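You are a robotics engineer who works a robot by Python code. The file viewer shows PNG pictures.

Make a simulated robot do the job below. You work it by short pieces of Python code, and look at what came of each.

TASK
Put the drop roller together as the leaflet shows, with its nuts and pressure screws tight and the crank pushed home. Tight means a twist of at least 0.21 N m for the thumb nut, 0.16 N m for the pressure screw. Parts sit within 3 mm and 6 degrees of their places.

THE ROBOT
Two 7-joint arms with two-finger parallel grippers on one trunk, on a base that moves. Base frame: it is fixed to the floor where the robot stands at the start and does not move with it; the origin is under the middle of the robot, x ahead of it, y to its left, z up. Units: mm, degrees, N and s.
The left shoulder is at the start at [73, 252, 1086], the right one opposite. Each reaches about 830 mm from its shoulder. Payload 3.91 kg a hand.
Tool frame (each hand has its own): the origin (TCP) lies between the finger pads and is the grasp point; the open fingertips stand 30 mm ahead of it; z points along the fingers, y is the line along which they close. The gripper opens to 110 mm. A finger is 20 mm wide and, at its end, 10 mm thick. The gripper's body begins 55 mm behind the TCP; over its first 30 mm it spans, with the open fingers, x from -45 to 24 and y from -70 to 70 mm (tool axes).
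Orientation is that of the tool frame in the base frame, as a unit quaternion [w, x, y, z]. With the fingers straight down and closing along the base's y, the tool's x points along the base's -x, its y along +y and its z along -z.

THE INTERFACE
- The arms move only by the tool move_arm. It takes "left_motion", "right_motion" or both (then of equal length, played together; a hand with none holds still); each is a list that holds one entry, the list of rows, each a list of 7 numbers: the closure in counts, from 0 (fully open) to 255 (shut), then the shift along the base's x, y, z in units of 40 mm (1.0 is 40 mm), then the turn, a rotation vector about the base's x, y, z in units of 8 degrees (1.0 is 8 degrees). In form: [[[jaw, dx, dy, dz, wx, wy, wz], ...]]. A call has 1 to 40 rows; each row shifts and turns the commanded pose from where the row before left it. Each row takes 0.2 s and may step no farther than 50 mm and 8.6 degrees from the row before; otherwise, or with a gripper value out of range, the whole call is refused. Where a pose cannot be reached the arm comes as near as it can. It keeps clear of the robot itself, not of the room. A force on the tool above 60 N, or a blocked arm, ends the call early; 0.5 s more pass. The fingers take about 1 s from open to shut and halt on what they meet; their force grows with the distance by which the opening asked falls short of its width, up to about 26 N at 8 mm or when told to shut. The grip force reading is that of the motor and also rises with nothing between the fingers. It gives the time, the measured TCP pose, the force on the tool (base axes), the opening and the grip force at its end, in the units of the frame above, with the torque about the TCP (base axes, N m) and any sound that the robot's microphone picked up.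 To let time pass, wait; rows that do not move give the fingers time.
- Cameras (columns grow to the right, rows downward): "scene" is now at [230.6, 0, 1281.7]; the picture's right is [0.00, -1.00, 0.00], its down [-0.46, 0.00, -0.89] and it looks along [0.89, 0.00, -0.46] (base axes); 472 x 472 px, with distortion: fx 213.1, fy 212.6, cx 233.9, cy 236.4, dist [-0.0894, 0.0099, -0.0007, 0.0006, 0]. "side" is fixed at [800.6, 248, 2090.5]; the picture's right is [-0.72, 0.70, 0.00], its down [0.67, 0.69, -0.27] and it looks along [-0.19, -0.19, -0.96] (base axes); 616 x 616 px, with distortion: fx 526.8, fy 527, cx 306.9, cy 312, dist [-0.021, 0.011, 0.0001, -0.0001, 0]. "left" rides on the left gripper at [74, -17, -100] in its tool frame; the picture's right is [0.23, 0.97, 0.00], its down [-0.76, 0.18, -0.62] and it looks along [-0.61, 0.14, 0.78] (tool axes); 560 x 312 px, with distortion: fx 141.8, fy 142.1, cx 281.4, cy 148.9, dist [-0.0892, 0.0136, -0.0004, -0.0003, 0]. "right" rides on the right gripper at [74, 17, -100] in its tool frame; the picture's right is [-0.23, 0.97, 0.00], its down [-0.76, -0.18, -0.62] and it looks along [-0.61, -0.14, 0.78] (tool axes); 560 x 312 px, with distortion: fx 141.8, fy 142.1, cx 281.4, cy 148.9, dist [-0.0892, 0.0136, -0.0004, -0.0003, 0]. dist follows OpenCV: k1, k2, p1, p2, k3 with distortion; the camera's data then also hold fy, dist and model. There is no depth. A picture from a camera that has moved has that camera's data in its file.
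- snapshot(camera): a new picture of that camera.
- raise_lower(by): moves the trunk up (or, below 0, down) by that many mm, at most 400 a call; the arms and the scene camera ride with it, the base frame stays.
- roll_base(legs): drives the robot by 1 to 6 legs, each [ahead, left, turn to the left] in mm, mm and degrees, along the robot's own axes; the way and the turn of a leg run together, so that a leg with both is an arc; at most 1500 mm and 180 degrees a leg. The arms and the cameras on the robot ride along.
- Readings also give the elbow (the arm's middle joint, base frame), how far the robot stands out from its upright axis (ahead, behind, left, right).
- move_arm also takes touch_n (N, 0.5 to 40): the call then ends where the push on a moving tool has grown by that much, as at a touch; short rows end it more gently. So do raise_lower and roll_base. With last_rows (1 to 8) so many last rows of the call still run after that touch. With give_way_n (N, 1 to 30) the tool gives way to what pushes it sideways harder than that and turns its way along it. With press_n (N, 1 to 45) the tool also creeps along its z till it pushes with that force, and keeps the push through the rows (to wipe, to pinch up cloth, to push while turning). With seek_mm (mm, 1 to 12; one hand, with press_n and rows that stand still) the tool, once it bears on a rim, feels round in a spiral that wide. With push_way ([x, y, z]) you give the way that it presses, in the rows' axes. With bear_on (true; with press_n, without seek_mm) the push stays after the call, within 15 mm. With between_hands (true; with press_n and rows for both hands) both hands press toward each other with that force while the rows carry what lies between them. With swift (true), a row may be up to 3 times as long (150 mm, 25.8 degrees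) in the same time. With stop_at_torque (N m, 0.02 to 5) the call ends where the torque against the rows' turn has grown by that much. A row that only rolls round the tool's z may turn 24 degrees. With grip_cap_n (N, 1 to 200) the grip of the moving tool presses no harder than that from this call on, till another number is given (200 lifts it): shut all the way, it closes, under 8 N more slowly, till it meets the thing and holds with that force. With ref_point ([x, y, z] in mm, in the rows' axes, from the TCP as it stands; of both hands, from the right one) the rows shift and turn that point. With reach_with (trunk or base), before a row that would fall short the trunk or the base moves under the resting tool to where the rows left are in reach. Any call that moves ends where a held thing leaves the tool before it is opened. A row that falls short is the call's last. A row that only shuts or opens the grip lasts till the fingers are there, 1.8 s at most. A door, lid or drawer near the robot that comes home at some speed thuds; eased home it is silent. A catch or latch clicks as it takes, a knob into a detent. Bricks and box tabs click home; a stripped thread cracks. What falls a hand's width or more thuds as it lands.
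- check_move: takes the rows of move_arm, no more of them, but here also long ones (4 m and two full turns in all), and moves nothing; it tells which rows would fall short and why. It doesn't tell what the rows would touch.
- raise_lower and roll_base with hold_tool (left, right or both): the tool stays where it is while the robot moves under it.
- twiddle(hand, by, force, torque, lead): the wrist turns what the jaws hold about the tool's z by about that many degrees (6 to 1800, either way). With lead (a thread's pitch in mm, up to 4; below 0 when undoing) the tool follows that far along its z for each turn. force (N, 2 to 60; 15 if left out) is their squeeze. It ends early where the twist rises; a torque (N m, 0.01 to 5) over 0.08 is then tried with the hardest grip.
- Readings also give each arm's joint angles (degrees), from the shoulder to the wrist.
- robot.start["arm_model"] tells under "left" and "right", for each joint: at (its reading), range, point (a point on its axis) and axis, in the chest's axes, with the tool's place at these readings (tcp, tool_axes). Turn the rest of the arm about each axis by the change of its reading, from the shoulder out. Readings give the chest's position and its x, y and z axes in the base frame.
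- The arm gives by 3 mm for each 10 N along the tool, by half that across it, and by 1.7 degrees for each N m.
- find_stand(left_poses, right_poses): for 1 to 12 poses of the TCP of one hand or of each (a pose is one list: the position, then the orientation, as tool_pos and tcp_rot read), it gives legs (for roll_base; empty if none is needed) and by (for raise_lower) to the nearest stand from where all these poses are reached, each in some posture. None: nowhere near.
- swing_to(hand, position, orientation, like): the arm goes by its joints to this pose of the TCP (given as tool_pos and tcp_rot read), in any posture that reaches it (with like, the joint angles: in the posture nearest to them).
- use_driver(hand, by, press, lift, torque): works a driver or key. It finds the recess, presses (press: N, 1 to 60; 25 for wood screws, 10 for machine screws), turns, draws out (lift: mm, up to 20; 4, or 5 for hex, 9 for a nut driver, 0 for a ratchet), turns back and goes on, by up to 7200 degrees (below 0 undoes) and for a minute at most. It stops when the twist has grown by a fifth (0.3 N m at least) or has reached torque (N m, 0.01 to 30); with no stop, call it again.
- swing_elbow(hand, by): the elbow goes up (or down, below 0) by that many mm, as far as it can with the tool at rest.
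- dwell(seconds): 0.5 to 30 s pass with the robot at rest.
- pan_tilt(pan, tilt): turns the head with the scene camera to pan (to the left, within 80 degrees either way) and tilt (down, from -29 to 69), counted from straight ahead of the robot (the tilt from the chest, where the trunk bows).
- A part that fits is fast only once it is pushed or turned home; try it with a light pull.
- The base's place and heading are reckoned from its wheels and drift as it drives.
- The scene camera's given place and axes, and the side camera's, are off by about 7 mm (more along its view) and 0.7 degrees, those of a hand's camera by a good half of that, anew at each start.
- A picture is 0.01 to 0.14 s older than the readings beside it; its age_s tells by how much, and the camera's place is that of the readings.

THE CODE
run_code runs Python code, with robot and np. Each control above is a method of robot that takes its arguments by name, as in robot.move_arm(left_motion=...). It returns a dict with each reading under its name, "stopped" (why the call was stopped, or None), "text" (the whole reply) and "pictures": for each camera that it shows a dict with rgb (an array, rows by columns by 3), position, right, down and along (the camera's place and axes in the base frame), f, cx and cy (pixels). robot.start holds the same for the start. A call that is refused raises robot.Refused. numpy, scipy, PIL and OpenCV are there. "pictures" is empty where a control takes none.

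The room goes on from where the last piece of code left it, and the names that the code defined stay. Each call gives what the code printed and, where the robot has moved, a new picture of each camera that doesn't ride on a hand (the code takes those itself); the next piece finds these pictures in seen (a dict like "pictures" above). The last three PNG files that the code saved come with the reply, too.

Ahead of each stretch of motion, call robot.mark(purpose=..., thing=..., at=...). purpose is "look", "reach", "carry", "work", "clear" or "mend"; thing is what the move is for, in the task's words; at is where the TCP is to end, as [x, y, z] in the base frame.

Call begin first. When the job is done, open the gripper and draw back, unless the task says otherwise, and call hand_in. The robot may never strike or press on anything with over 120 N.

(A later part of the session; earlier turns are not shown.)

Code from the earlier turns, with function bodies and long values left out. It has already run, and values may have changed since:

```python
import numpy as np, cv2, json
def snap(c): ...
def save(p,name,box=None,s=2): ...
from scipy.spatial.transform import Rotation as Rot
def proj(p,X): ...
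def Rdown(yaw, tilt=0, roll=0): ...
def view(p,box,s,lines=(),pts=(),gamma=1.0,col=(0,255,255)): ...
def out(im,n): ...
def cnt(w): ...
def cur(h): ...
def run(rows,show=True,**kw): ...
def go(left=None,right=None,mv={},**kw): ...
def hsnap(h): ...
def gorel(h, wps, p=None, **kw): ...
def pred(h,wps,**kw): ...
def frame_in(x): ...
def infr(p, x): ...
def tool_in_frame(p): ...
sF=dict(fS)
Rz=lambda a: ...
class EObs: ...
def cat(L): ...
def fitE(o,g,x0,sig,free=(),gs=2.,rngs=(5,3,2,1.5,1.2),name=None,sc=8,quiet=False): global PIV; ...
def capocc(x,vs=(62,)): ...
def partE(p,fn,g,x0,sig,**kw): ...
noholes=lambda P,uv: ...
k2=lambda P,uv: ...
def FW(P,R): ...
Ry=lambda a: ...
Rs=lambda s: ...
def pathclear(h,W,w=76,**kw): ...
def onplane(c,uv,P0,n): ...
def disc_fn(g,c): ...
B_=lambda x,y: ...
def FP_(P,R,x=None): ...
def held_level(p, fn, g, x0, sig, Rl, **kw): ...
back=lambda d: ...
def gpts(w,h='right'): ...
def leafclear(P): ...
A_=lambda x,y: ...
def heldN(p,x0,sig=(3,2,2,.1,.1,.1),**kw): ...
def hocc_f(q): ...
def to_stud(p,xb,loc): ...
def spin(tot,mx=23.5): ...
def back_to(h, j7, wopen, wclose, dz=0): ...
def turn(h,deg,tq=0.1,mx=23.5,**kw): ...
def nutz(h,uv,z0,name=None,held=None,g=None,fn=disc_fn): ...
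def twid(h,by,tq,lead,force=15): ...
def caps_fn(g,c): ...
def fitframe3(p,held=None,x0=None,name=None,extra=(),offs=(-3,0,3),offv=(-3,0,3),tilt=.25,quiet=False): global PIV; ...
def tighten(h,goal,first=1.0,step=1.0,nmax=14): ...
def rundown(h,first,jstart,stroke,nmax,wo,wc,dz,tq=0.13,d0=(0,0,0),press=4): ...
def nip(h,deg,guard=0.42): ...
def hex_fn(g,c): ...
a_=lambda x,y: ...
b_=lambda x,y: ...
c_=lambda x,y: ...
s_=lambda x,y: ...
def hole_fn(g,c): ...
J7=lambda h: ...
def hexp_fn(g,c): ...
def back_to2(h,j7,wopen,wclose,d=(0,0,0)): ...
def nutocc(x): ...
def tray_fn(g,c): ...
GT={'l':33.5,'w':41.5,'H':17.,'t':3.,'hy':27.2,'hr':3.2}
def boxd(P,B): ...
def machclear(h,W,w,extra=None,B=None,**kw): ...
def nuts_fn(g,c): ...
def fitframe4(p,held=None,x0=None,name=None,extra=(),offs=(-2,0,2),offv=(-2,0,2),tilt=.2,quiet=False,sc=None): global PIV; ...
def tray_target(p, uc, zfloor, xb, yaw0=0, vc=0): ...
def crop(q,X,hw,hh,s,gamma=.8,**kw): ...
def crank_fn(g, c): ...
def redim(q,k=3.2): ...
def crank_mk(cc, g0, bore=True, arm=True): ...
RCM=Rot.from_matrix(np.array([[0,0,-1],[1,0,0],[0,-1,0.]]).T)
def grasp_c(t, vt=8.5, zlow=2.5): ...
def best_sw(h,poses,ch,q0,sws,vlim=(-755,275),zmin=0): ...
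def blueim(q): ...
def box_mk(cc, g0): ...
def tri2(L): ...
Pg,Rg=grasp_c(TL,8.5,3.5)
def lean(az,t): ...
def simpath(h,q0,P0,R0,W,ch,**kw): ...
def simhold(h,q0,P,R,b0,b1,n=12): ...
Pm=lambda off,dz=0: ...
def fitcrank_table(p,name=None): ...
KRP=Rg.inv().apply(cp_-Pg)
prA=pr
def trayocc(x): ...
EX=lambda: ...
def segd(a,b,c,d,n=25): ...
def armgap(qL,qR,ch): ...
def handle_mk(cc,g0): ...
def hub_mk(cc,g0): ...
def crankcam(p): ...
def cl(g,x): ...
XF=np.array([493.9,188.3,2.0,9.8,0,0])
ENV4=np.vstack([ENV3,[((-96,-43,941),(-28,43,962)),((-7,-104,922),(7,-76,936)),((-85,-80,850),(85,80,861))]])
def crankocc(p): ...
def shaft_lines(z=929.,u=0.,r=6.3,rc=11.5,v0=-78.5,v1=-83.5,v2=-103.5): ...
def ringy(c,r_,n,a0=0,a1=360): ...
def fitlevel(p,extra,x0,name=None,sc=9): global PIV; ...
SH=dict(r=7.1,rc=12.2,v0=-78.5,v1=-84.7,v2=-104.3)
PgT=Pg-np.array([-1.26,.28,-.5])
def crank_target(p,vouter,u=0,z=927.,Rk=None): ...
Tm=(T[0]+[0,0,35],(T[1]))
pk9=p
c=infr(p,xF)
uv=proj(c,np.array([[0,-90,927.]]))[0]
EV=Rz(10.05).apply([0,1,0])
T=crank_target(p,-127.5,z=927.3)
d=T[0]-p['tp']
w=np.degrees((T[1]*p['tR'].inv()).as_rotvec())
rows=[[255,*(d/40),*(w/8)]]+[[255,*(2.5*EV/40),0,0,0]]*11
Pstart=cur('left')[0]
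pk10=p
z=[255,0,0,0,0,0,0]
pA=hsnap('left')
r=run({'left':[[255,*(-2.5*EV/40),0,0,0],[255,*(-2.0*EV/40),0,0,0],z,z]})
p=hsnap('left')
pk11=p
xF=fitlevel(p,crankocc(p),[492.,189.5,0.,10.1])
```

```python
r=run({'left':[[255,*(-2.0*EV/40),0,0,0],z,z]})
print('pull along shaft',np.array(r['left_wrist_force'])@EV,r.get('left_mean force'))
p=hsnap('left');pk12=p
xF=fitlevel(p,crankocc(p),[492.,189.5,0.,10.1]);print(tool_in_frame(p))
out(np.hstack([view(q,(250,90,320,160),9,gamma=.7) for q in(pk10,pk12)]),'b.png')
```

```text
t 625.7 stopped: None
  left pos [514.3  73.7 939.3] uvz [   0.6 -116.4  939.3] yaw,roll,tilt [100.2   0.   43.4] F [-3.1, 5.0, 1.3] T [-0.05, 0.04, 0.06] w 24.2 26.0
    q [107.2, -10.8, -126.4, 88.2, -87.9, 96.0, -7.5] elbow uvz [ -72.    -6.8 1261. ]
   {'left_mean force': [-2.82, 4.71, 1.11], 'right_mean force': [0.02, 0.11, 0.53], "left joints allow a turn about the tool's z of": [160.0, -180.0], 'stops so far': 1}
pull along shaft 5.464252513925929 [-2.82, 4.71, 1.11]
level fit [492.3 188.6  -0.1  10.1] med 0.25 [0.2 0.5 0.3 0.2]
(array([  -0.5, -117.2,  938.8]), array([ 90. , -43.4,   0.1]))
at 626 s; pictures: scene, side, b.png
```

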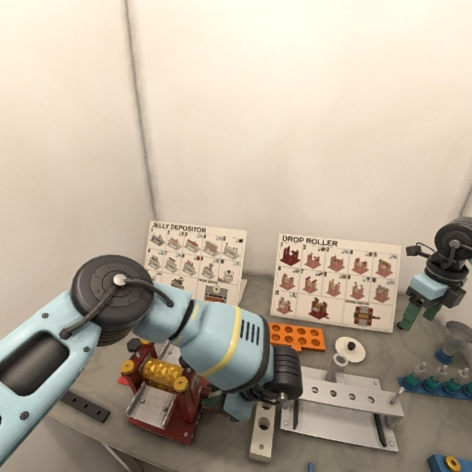

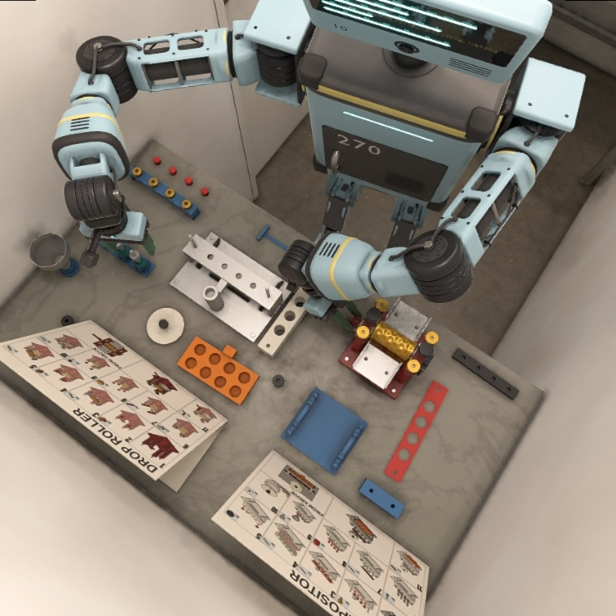

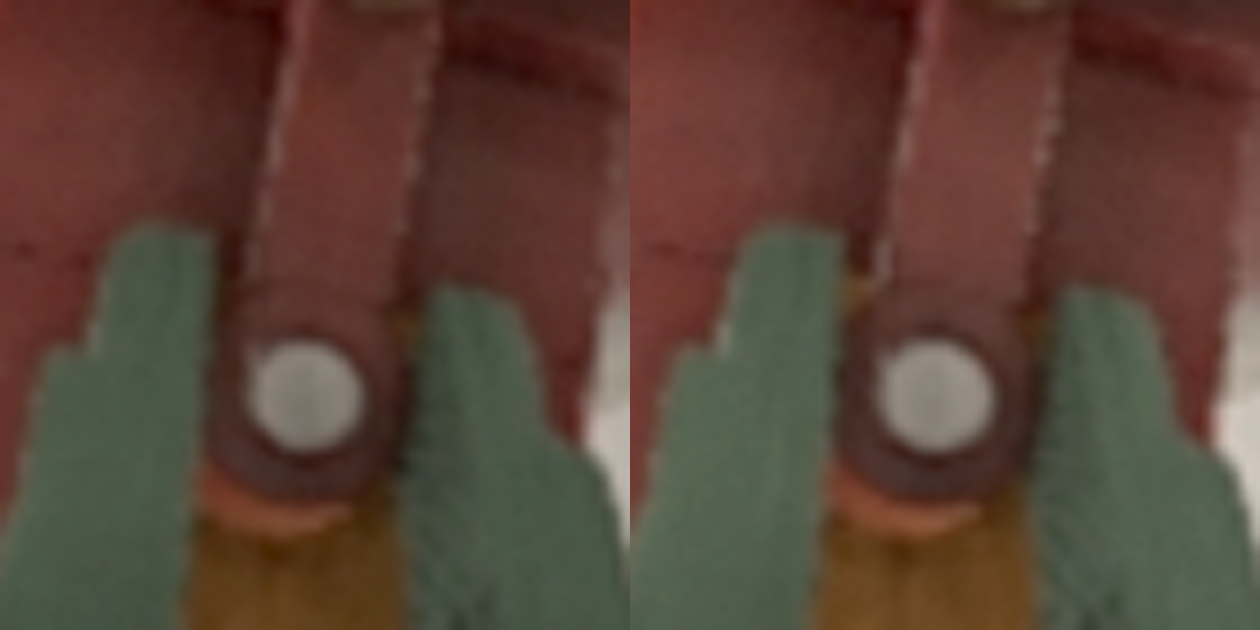

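```python
p0,R0=cur('left');zt=R0.apply([0,0,1])
W=[(p0+3*EV-30*zt+[0,0,22],R0,cnt(44)),FP_([15,-150,1075],lean(90,32)*Rdown(92))+(cnt(55),),FP_([140,-60,1115],lean(90,18)*Rdown(100))+(cnt(65),),FP_([165,190,1105],Rdown(115))+(cnt(70),)]
Q,E=pred('left',W);print(machclear('left',W,55,B=ENV4).round().min(0),pathclear('left',W,70))
robot.mark(purpose='clear',thing='crank',at=W[-1][0].round().tolist())
r=run({'left':[[255,*(3*EV/40),0,0,0],[cnt(42),0,0,0,0,0,0]]})
p=hsnap('left');pk13=p
r=go(left=W)
s=snap('side');sF['rgb']=s['rgb'];sc=snap('scene')
uv=proj(sF,np.array([[0,-20,950.]]))[0]
out(view(sF,[uv[0]-75,uv[1]-65,uv[0]+70,uv[1]+70],8),'a.png')
cS=infr(sc,XF);uv=proj(cS,np.array([[0,-20,950.]]))[0]
out(view(cS,[uv[0]-70,uv[1]-65,uv[0]+70,uv[1]+65],8),'b.png')
save(pk13,'c.png',(200,20,380,190),6)
```

```text
left elbow v range -10.0 199.0 z min 1270.0 end [-143.6  198.9 1297.3] q end [ 113.    28.3 -105.7   51.   -75.7   88.6  -57.9] margin [ 49.  12.  22.  49.  78.  16. 114.]
[ 20.  84.  28.  98.  46.  62.  63. 211. 147.  53.  31.  25.  66. 329. 341. 470. 216. 134.  53.  21.  73.] [222.5 301.8]
t 626.6 stopped: None
  left pos [514.   74.2 939.2] uvz [   0.4 -115.9  939.2] yaw,roll,tilt [100.2   0.   43.4] F [0.6, -0.9, 0.2] T [0.03, 0.03, -0.01] w 41.5 0.0
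    q [107.2, -10.6, -126.5, 88.4, -88.0, 95.9, -7.4] elbow uvz [ -68.8   -6.7 1259. ]
   {"left joints allow a turn about the tool's z of": [160.0, -180.0], 'stops so far': 1}
t 630.1 stopped: None
  left pos [ 623.   404.5 1107.5] uvz [ 164.   191.1 1107.5] yaw,roll,tilt [124.8  -0.1  -0.2] F [0.1, 0.1, -1.0] T [-0.02, 0.02, -0.02] w 70.3 0.1
    q [112.8, 29.1, -104.4, 52.2, -76.8, 88.9, -57.2] elbow uvz [-145.8  203.5 1295.6]
   {"left joints allow a turn about the tool's z of": [110.0, -230.0], 'stops so far': 1}
at 630 s; pictures: scene, side, a.png, b.png, c.png
```

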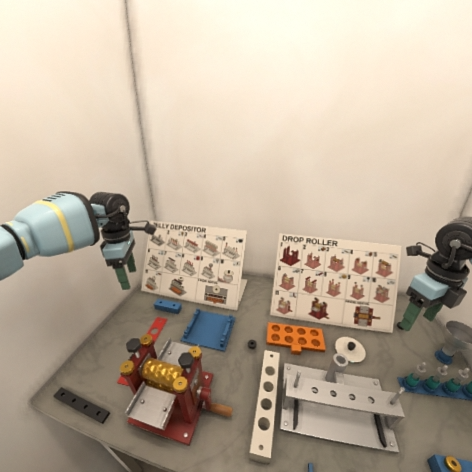

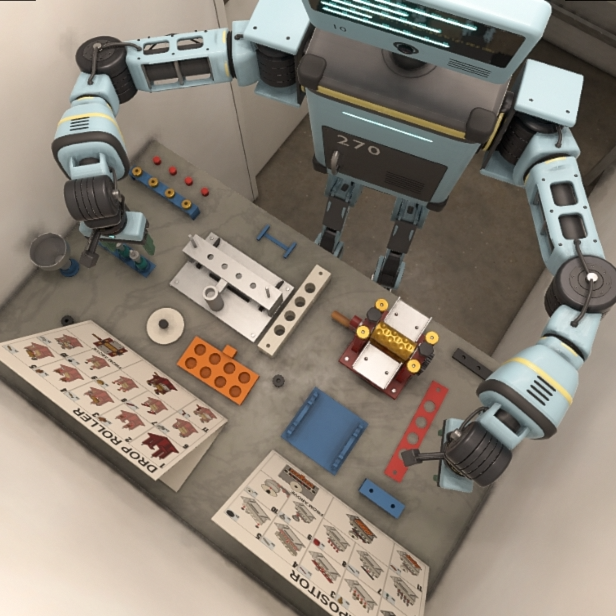

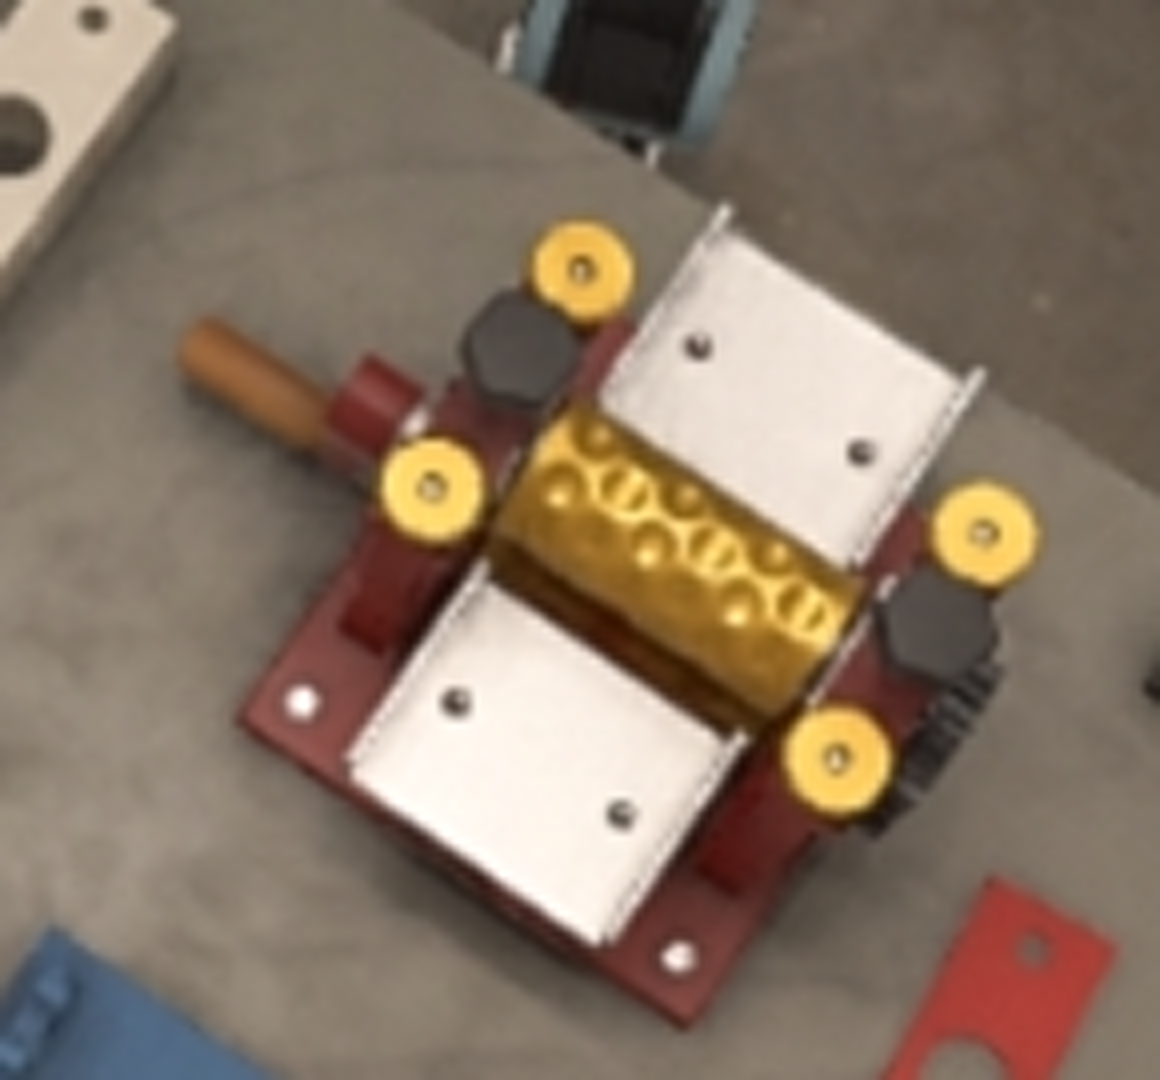

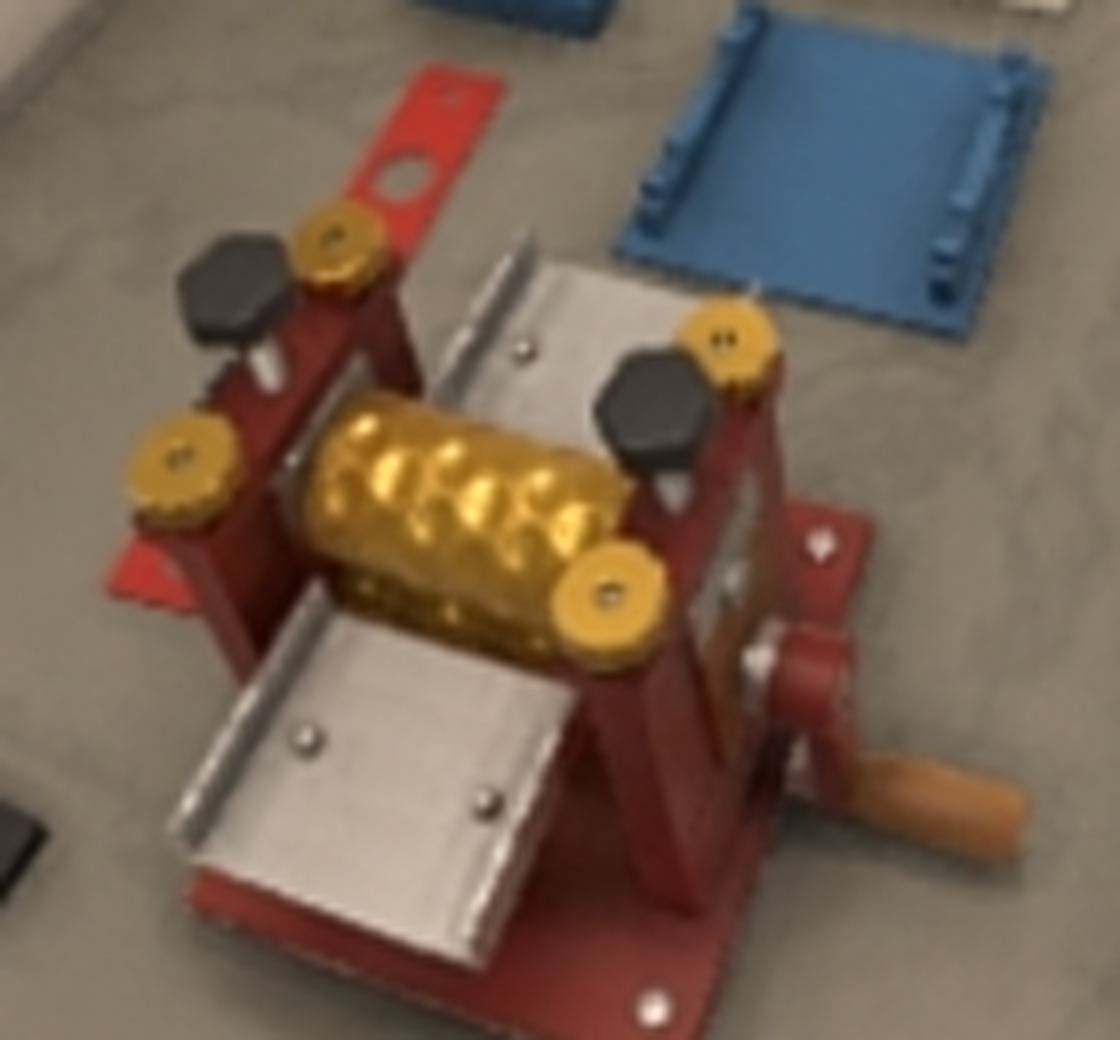

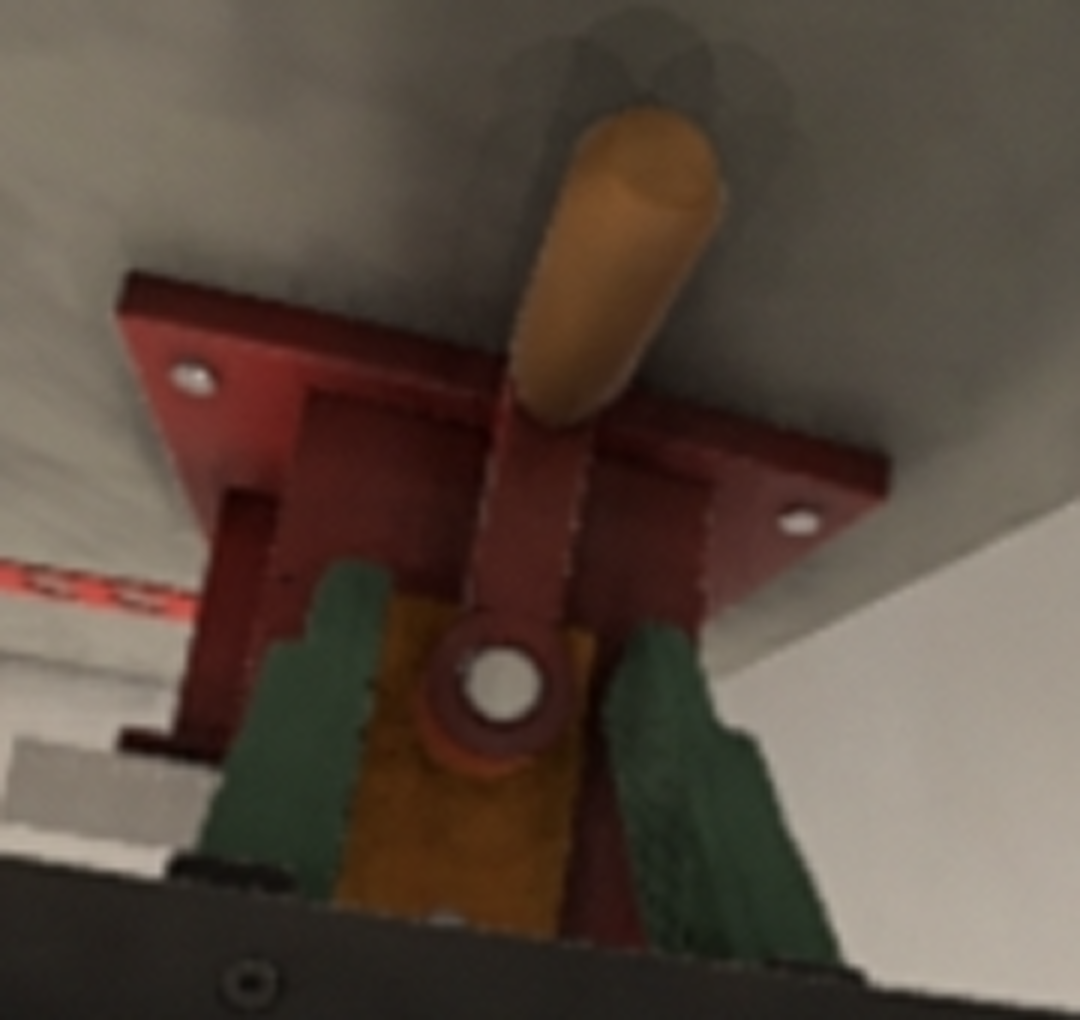

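```python
s0=robot.start['pictures']['side']['rgb'];s1=s['rgb']
out(cv2.resize(np.hstack([s0[120:616,0:560],s1[120:616,0:560]]),None,fx=1.7,fy=1.7,interpolation=cv2.INTER_CUBIC),'a.png')
for u in(61.8,-61.8):
    x,g=fitE(EObs(sF,tray_fn,[(np.zeros(3),Rot.identity(),np.array([((-23,-45,950),(23,45,997)),((-50,-77,990),(50,-47,1053)),((-50,47,990),(50,77,1053))],float))]),GT,[u,0,944.7,0,0,0],[3,3,.3,3,.2,.2],rngs=(3,2,1.5,1.2))
save(prA,'b.png',(340,0,480,110),9)
pr=hsnap('right');save(pr,'c.png',None,2)
```

```text
fit [62.97, -0.39, 944.72, -0.11, 0.04, 0.0] {} n 242 med 0.18 sd [0.37, 0.34, 0.31, 0.6, 0.25, 0.2]
fit [-61.73, -0.21, 944.71, 0.05, 0.01, 0.0] {} n 181 med 0.12 sd [0.4, 0.36, 0.3, 0.71, 0.2, 0.2]
at 630 s; pictures: a.png, b.png, c.png
```

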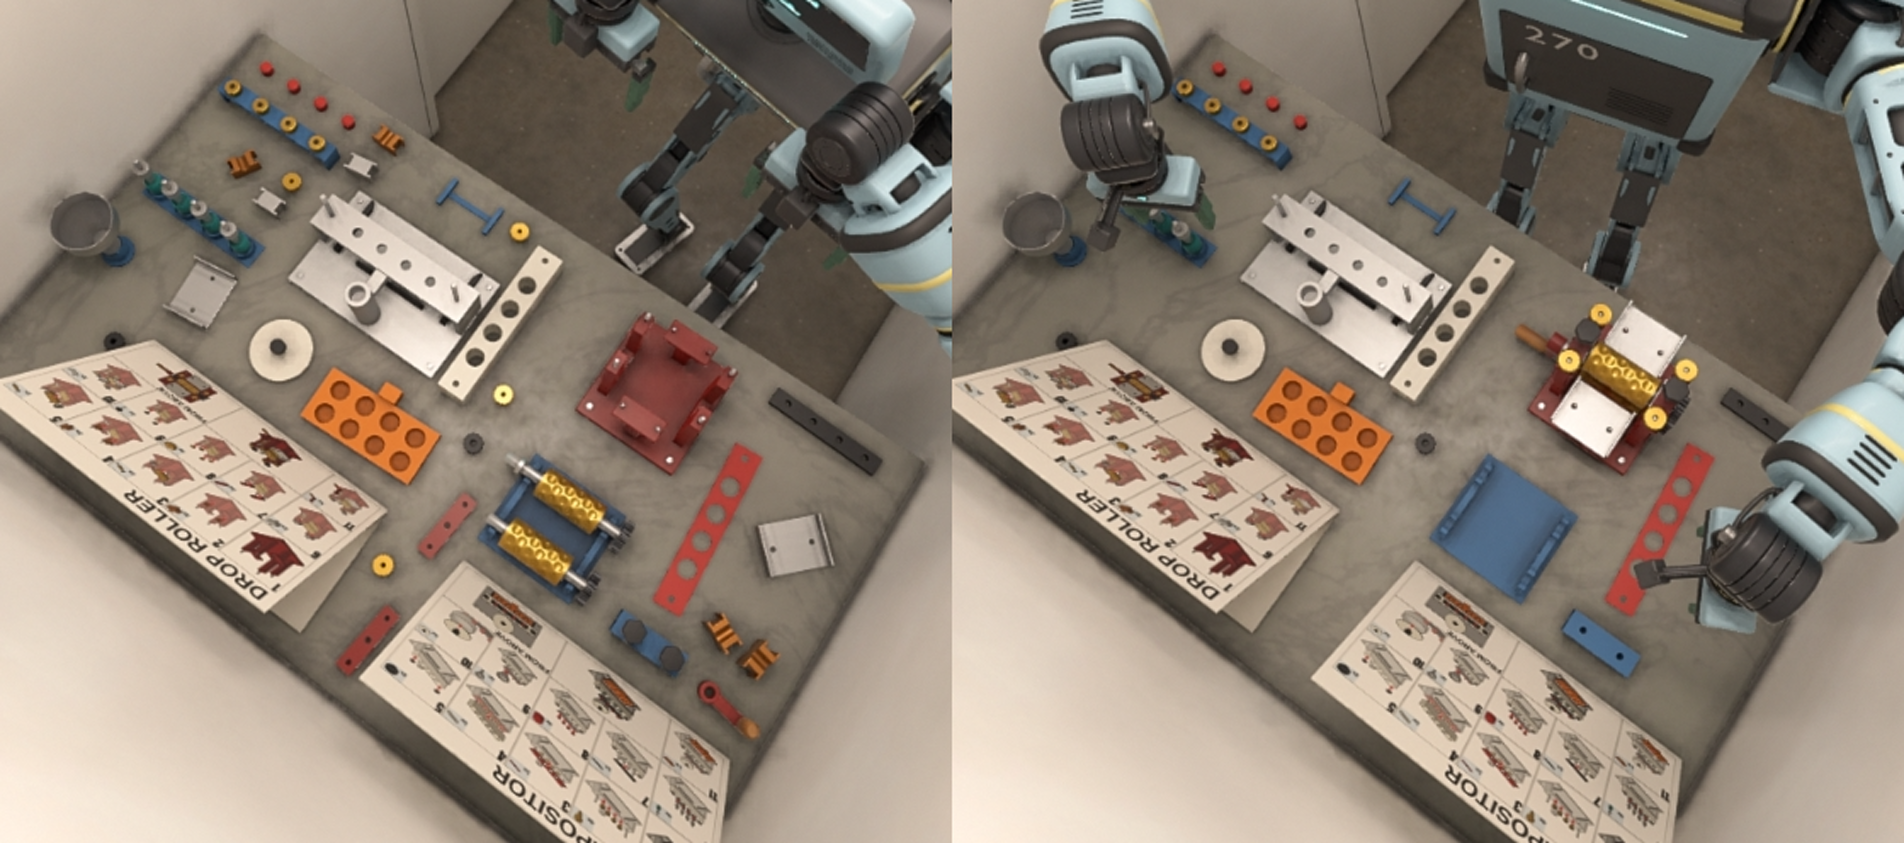

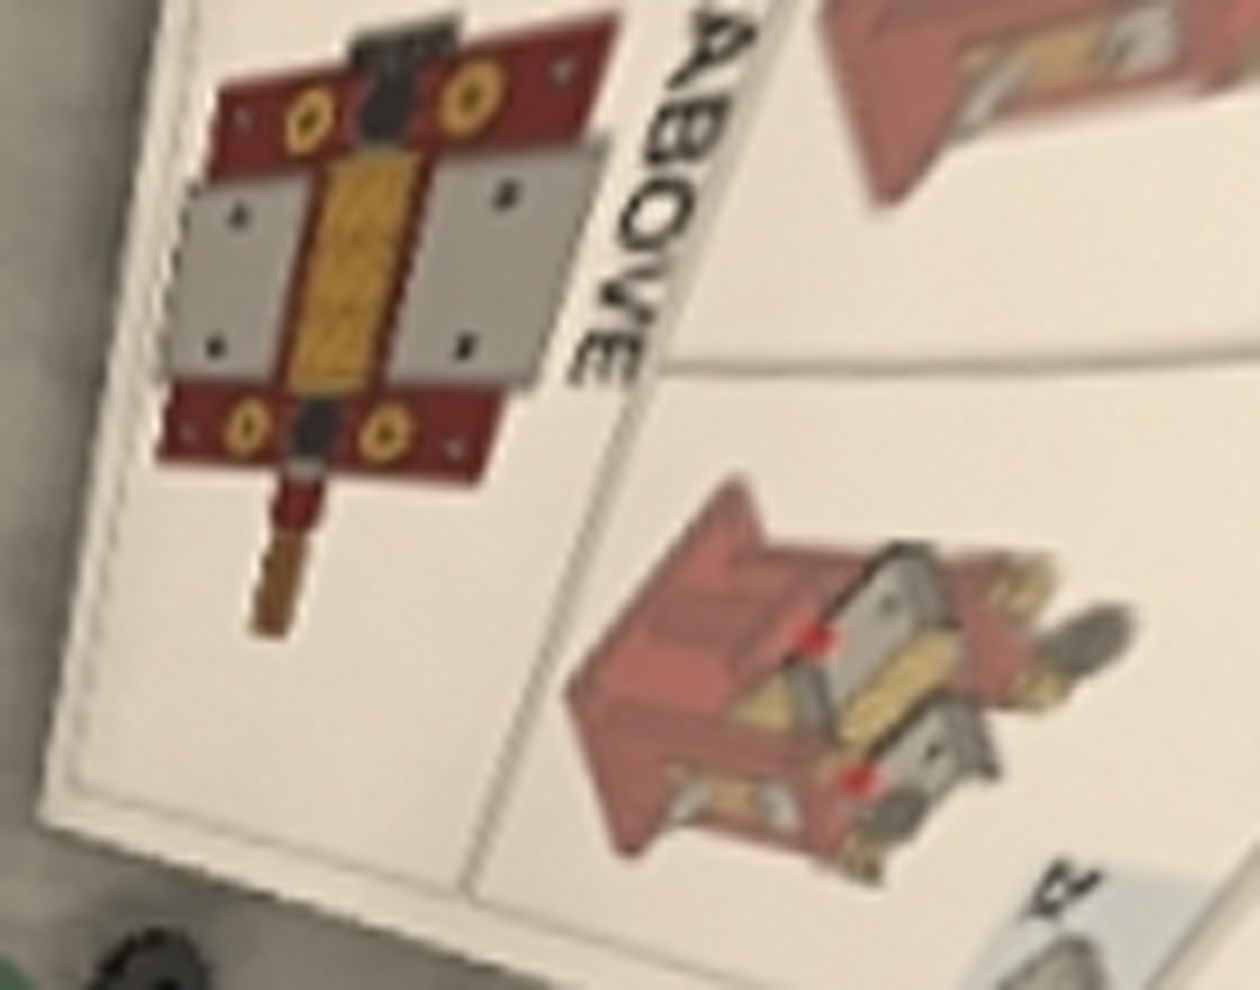

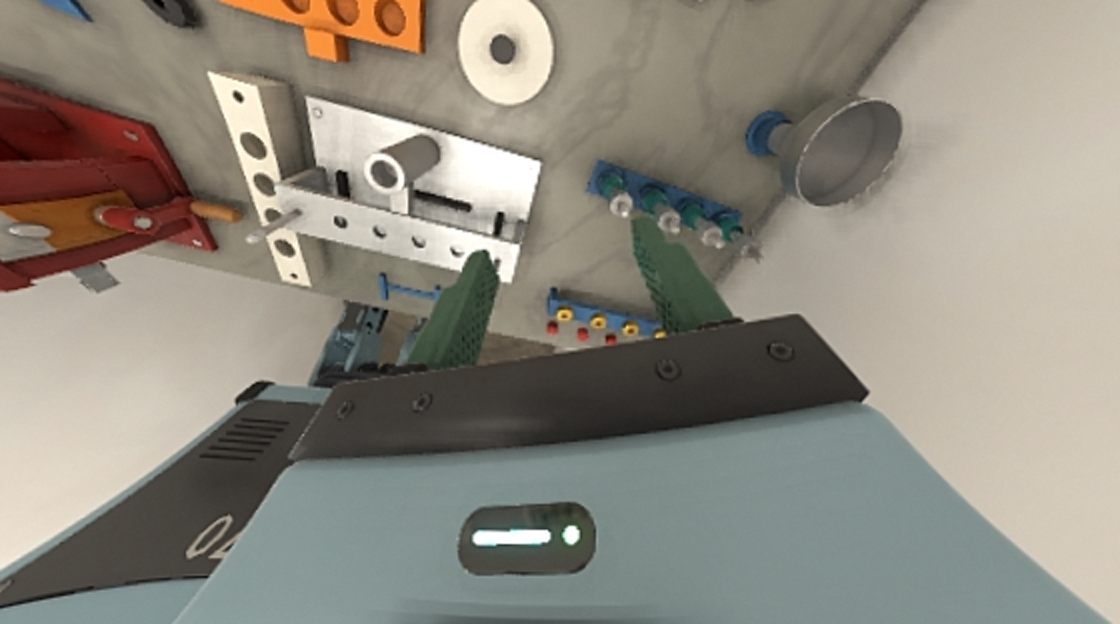

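Request:
hand_in()

```text
Handed in.
```

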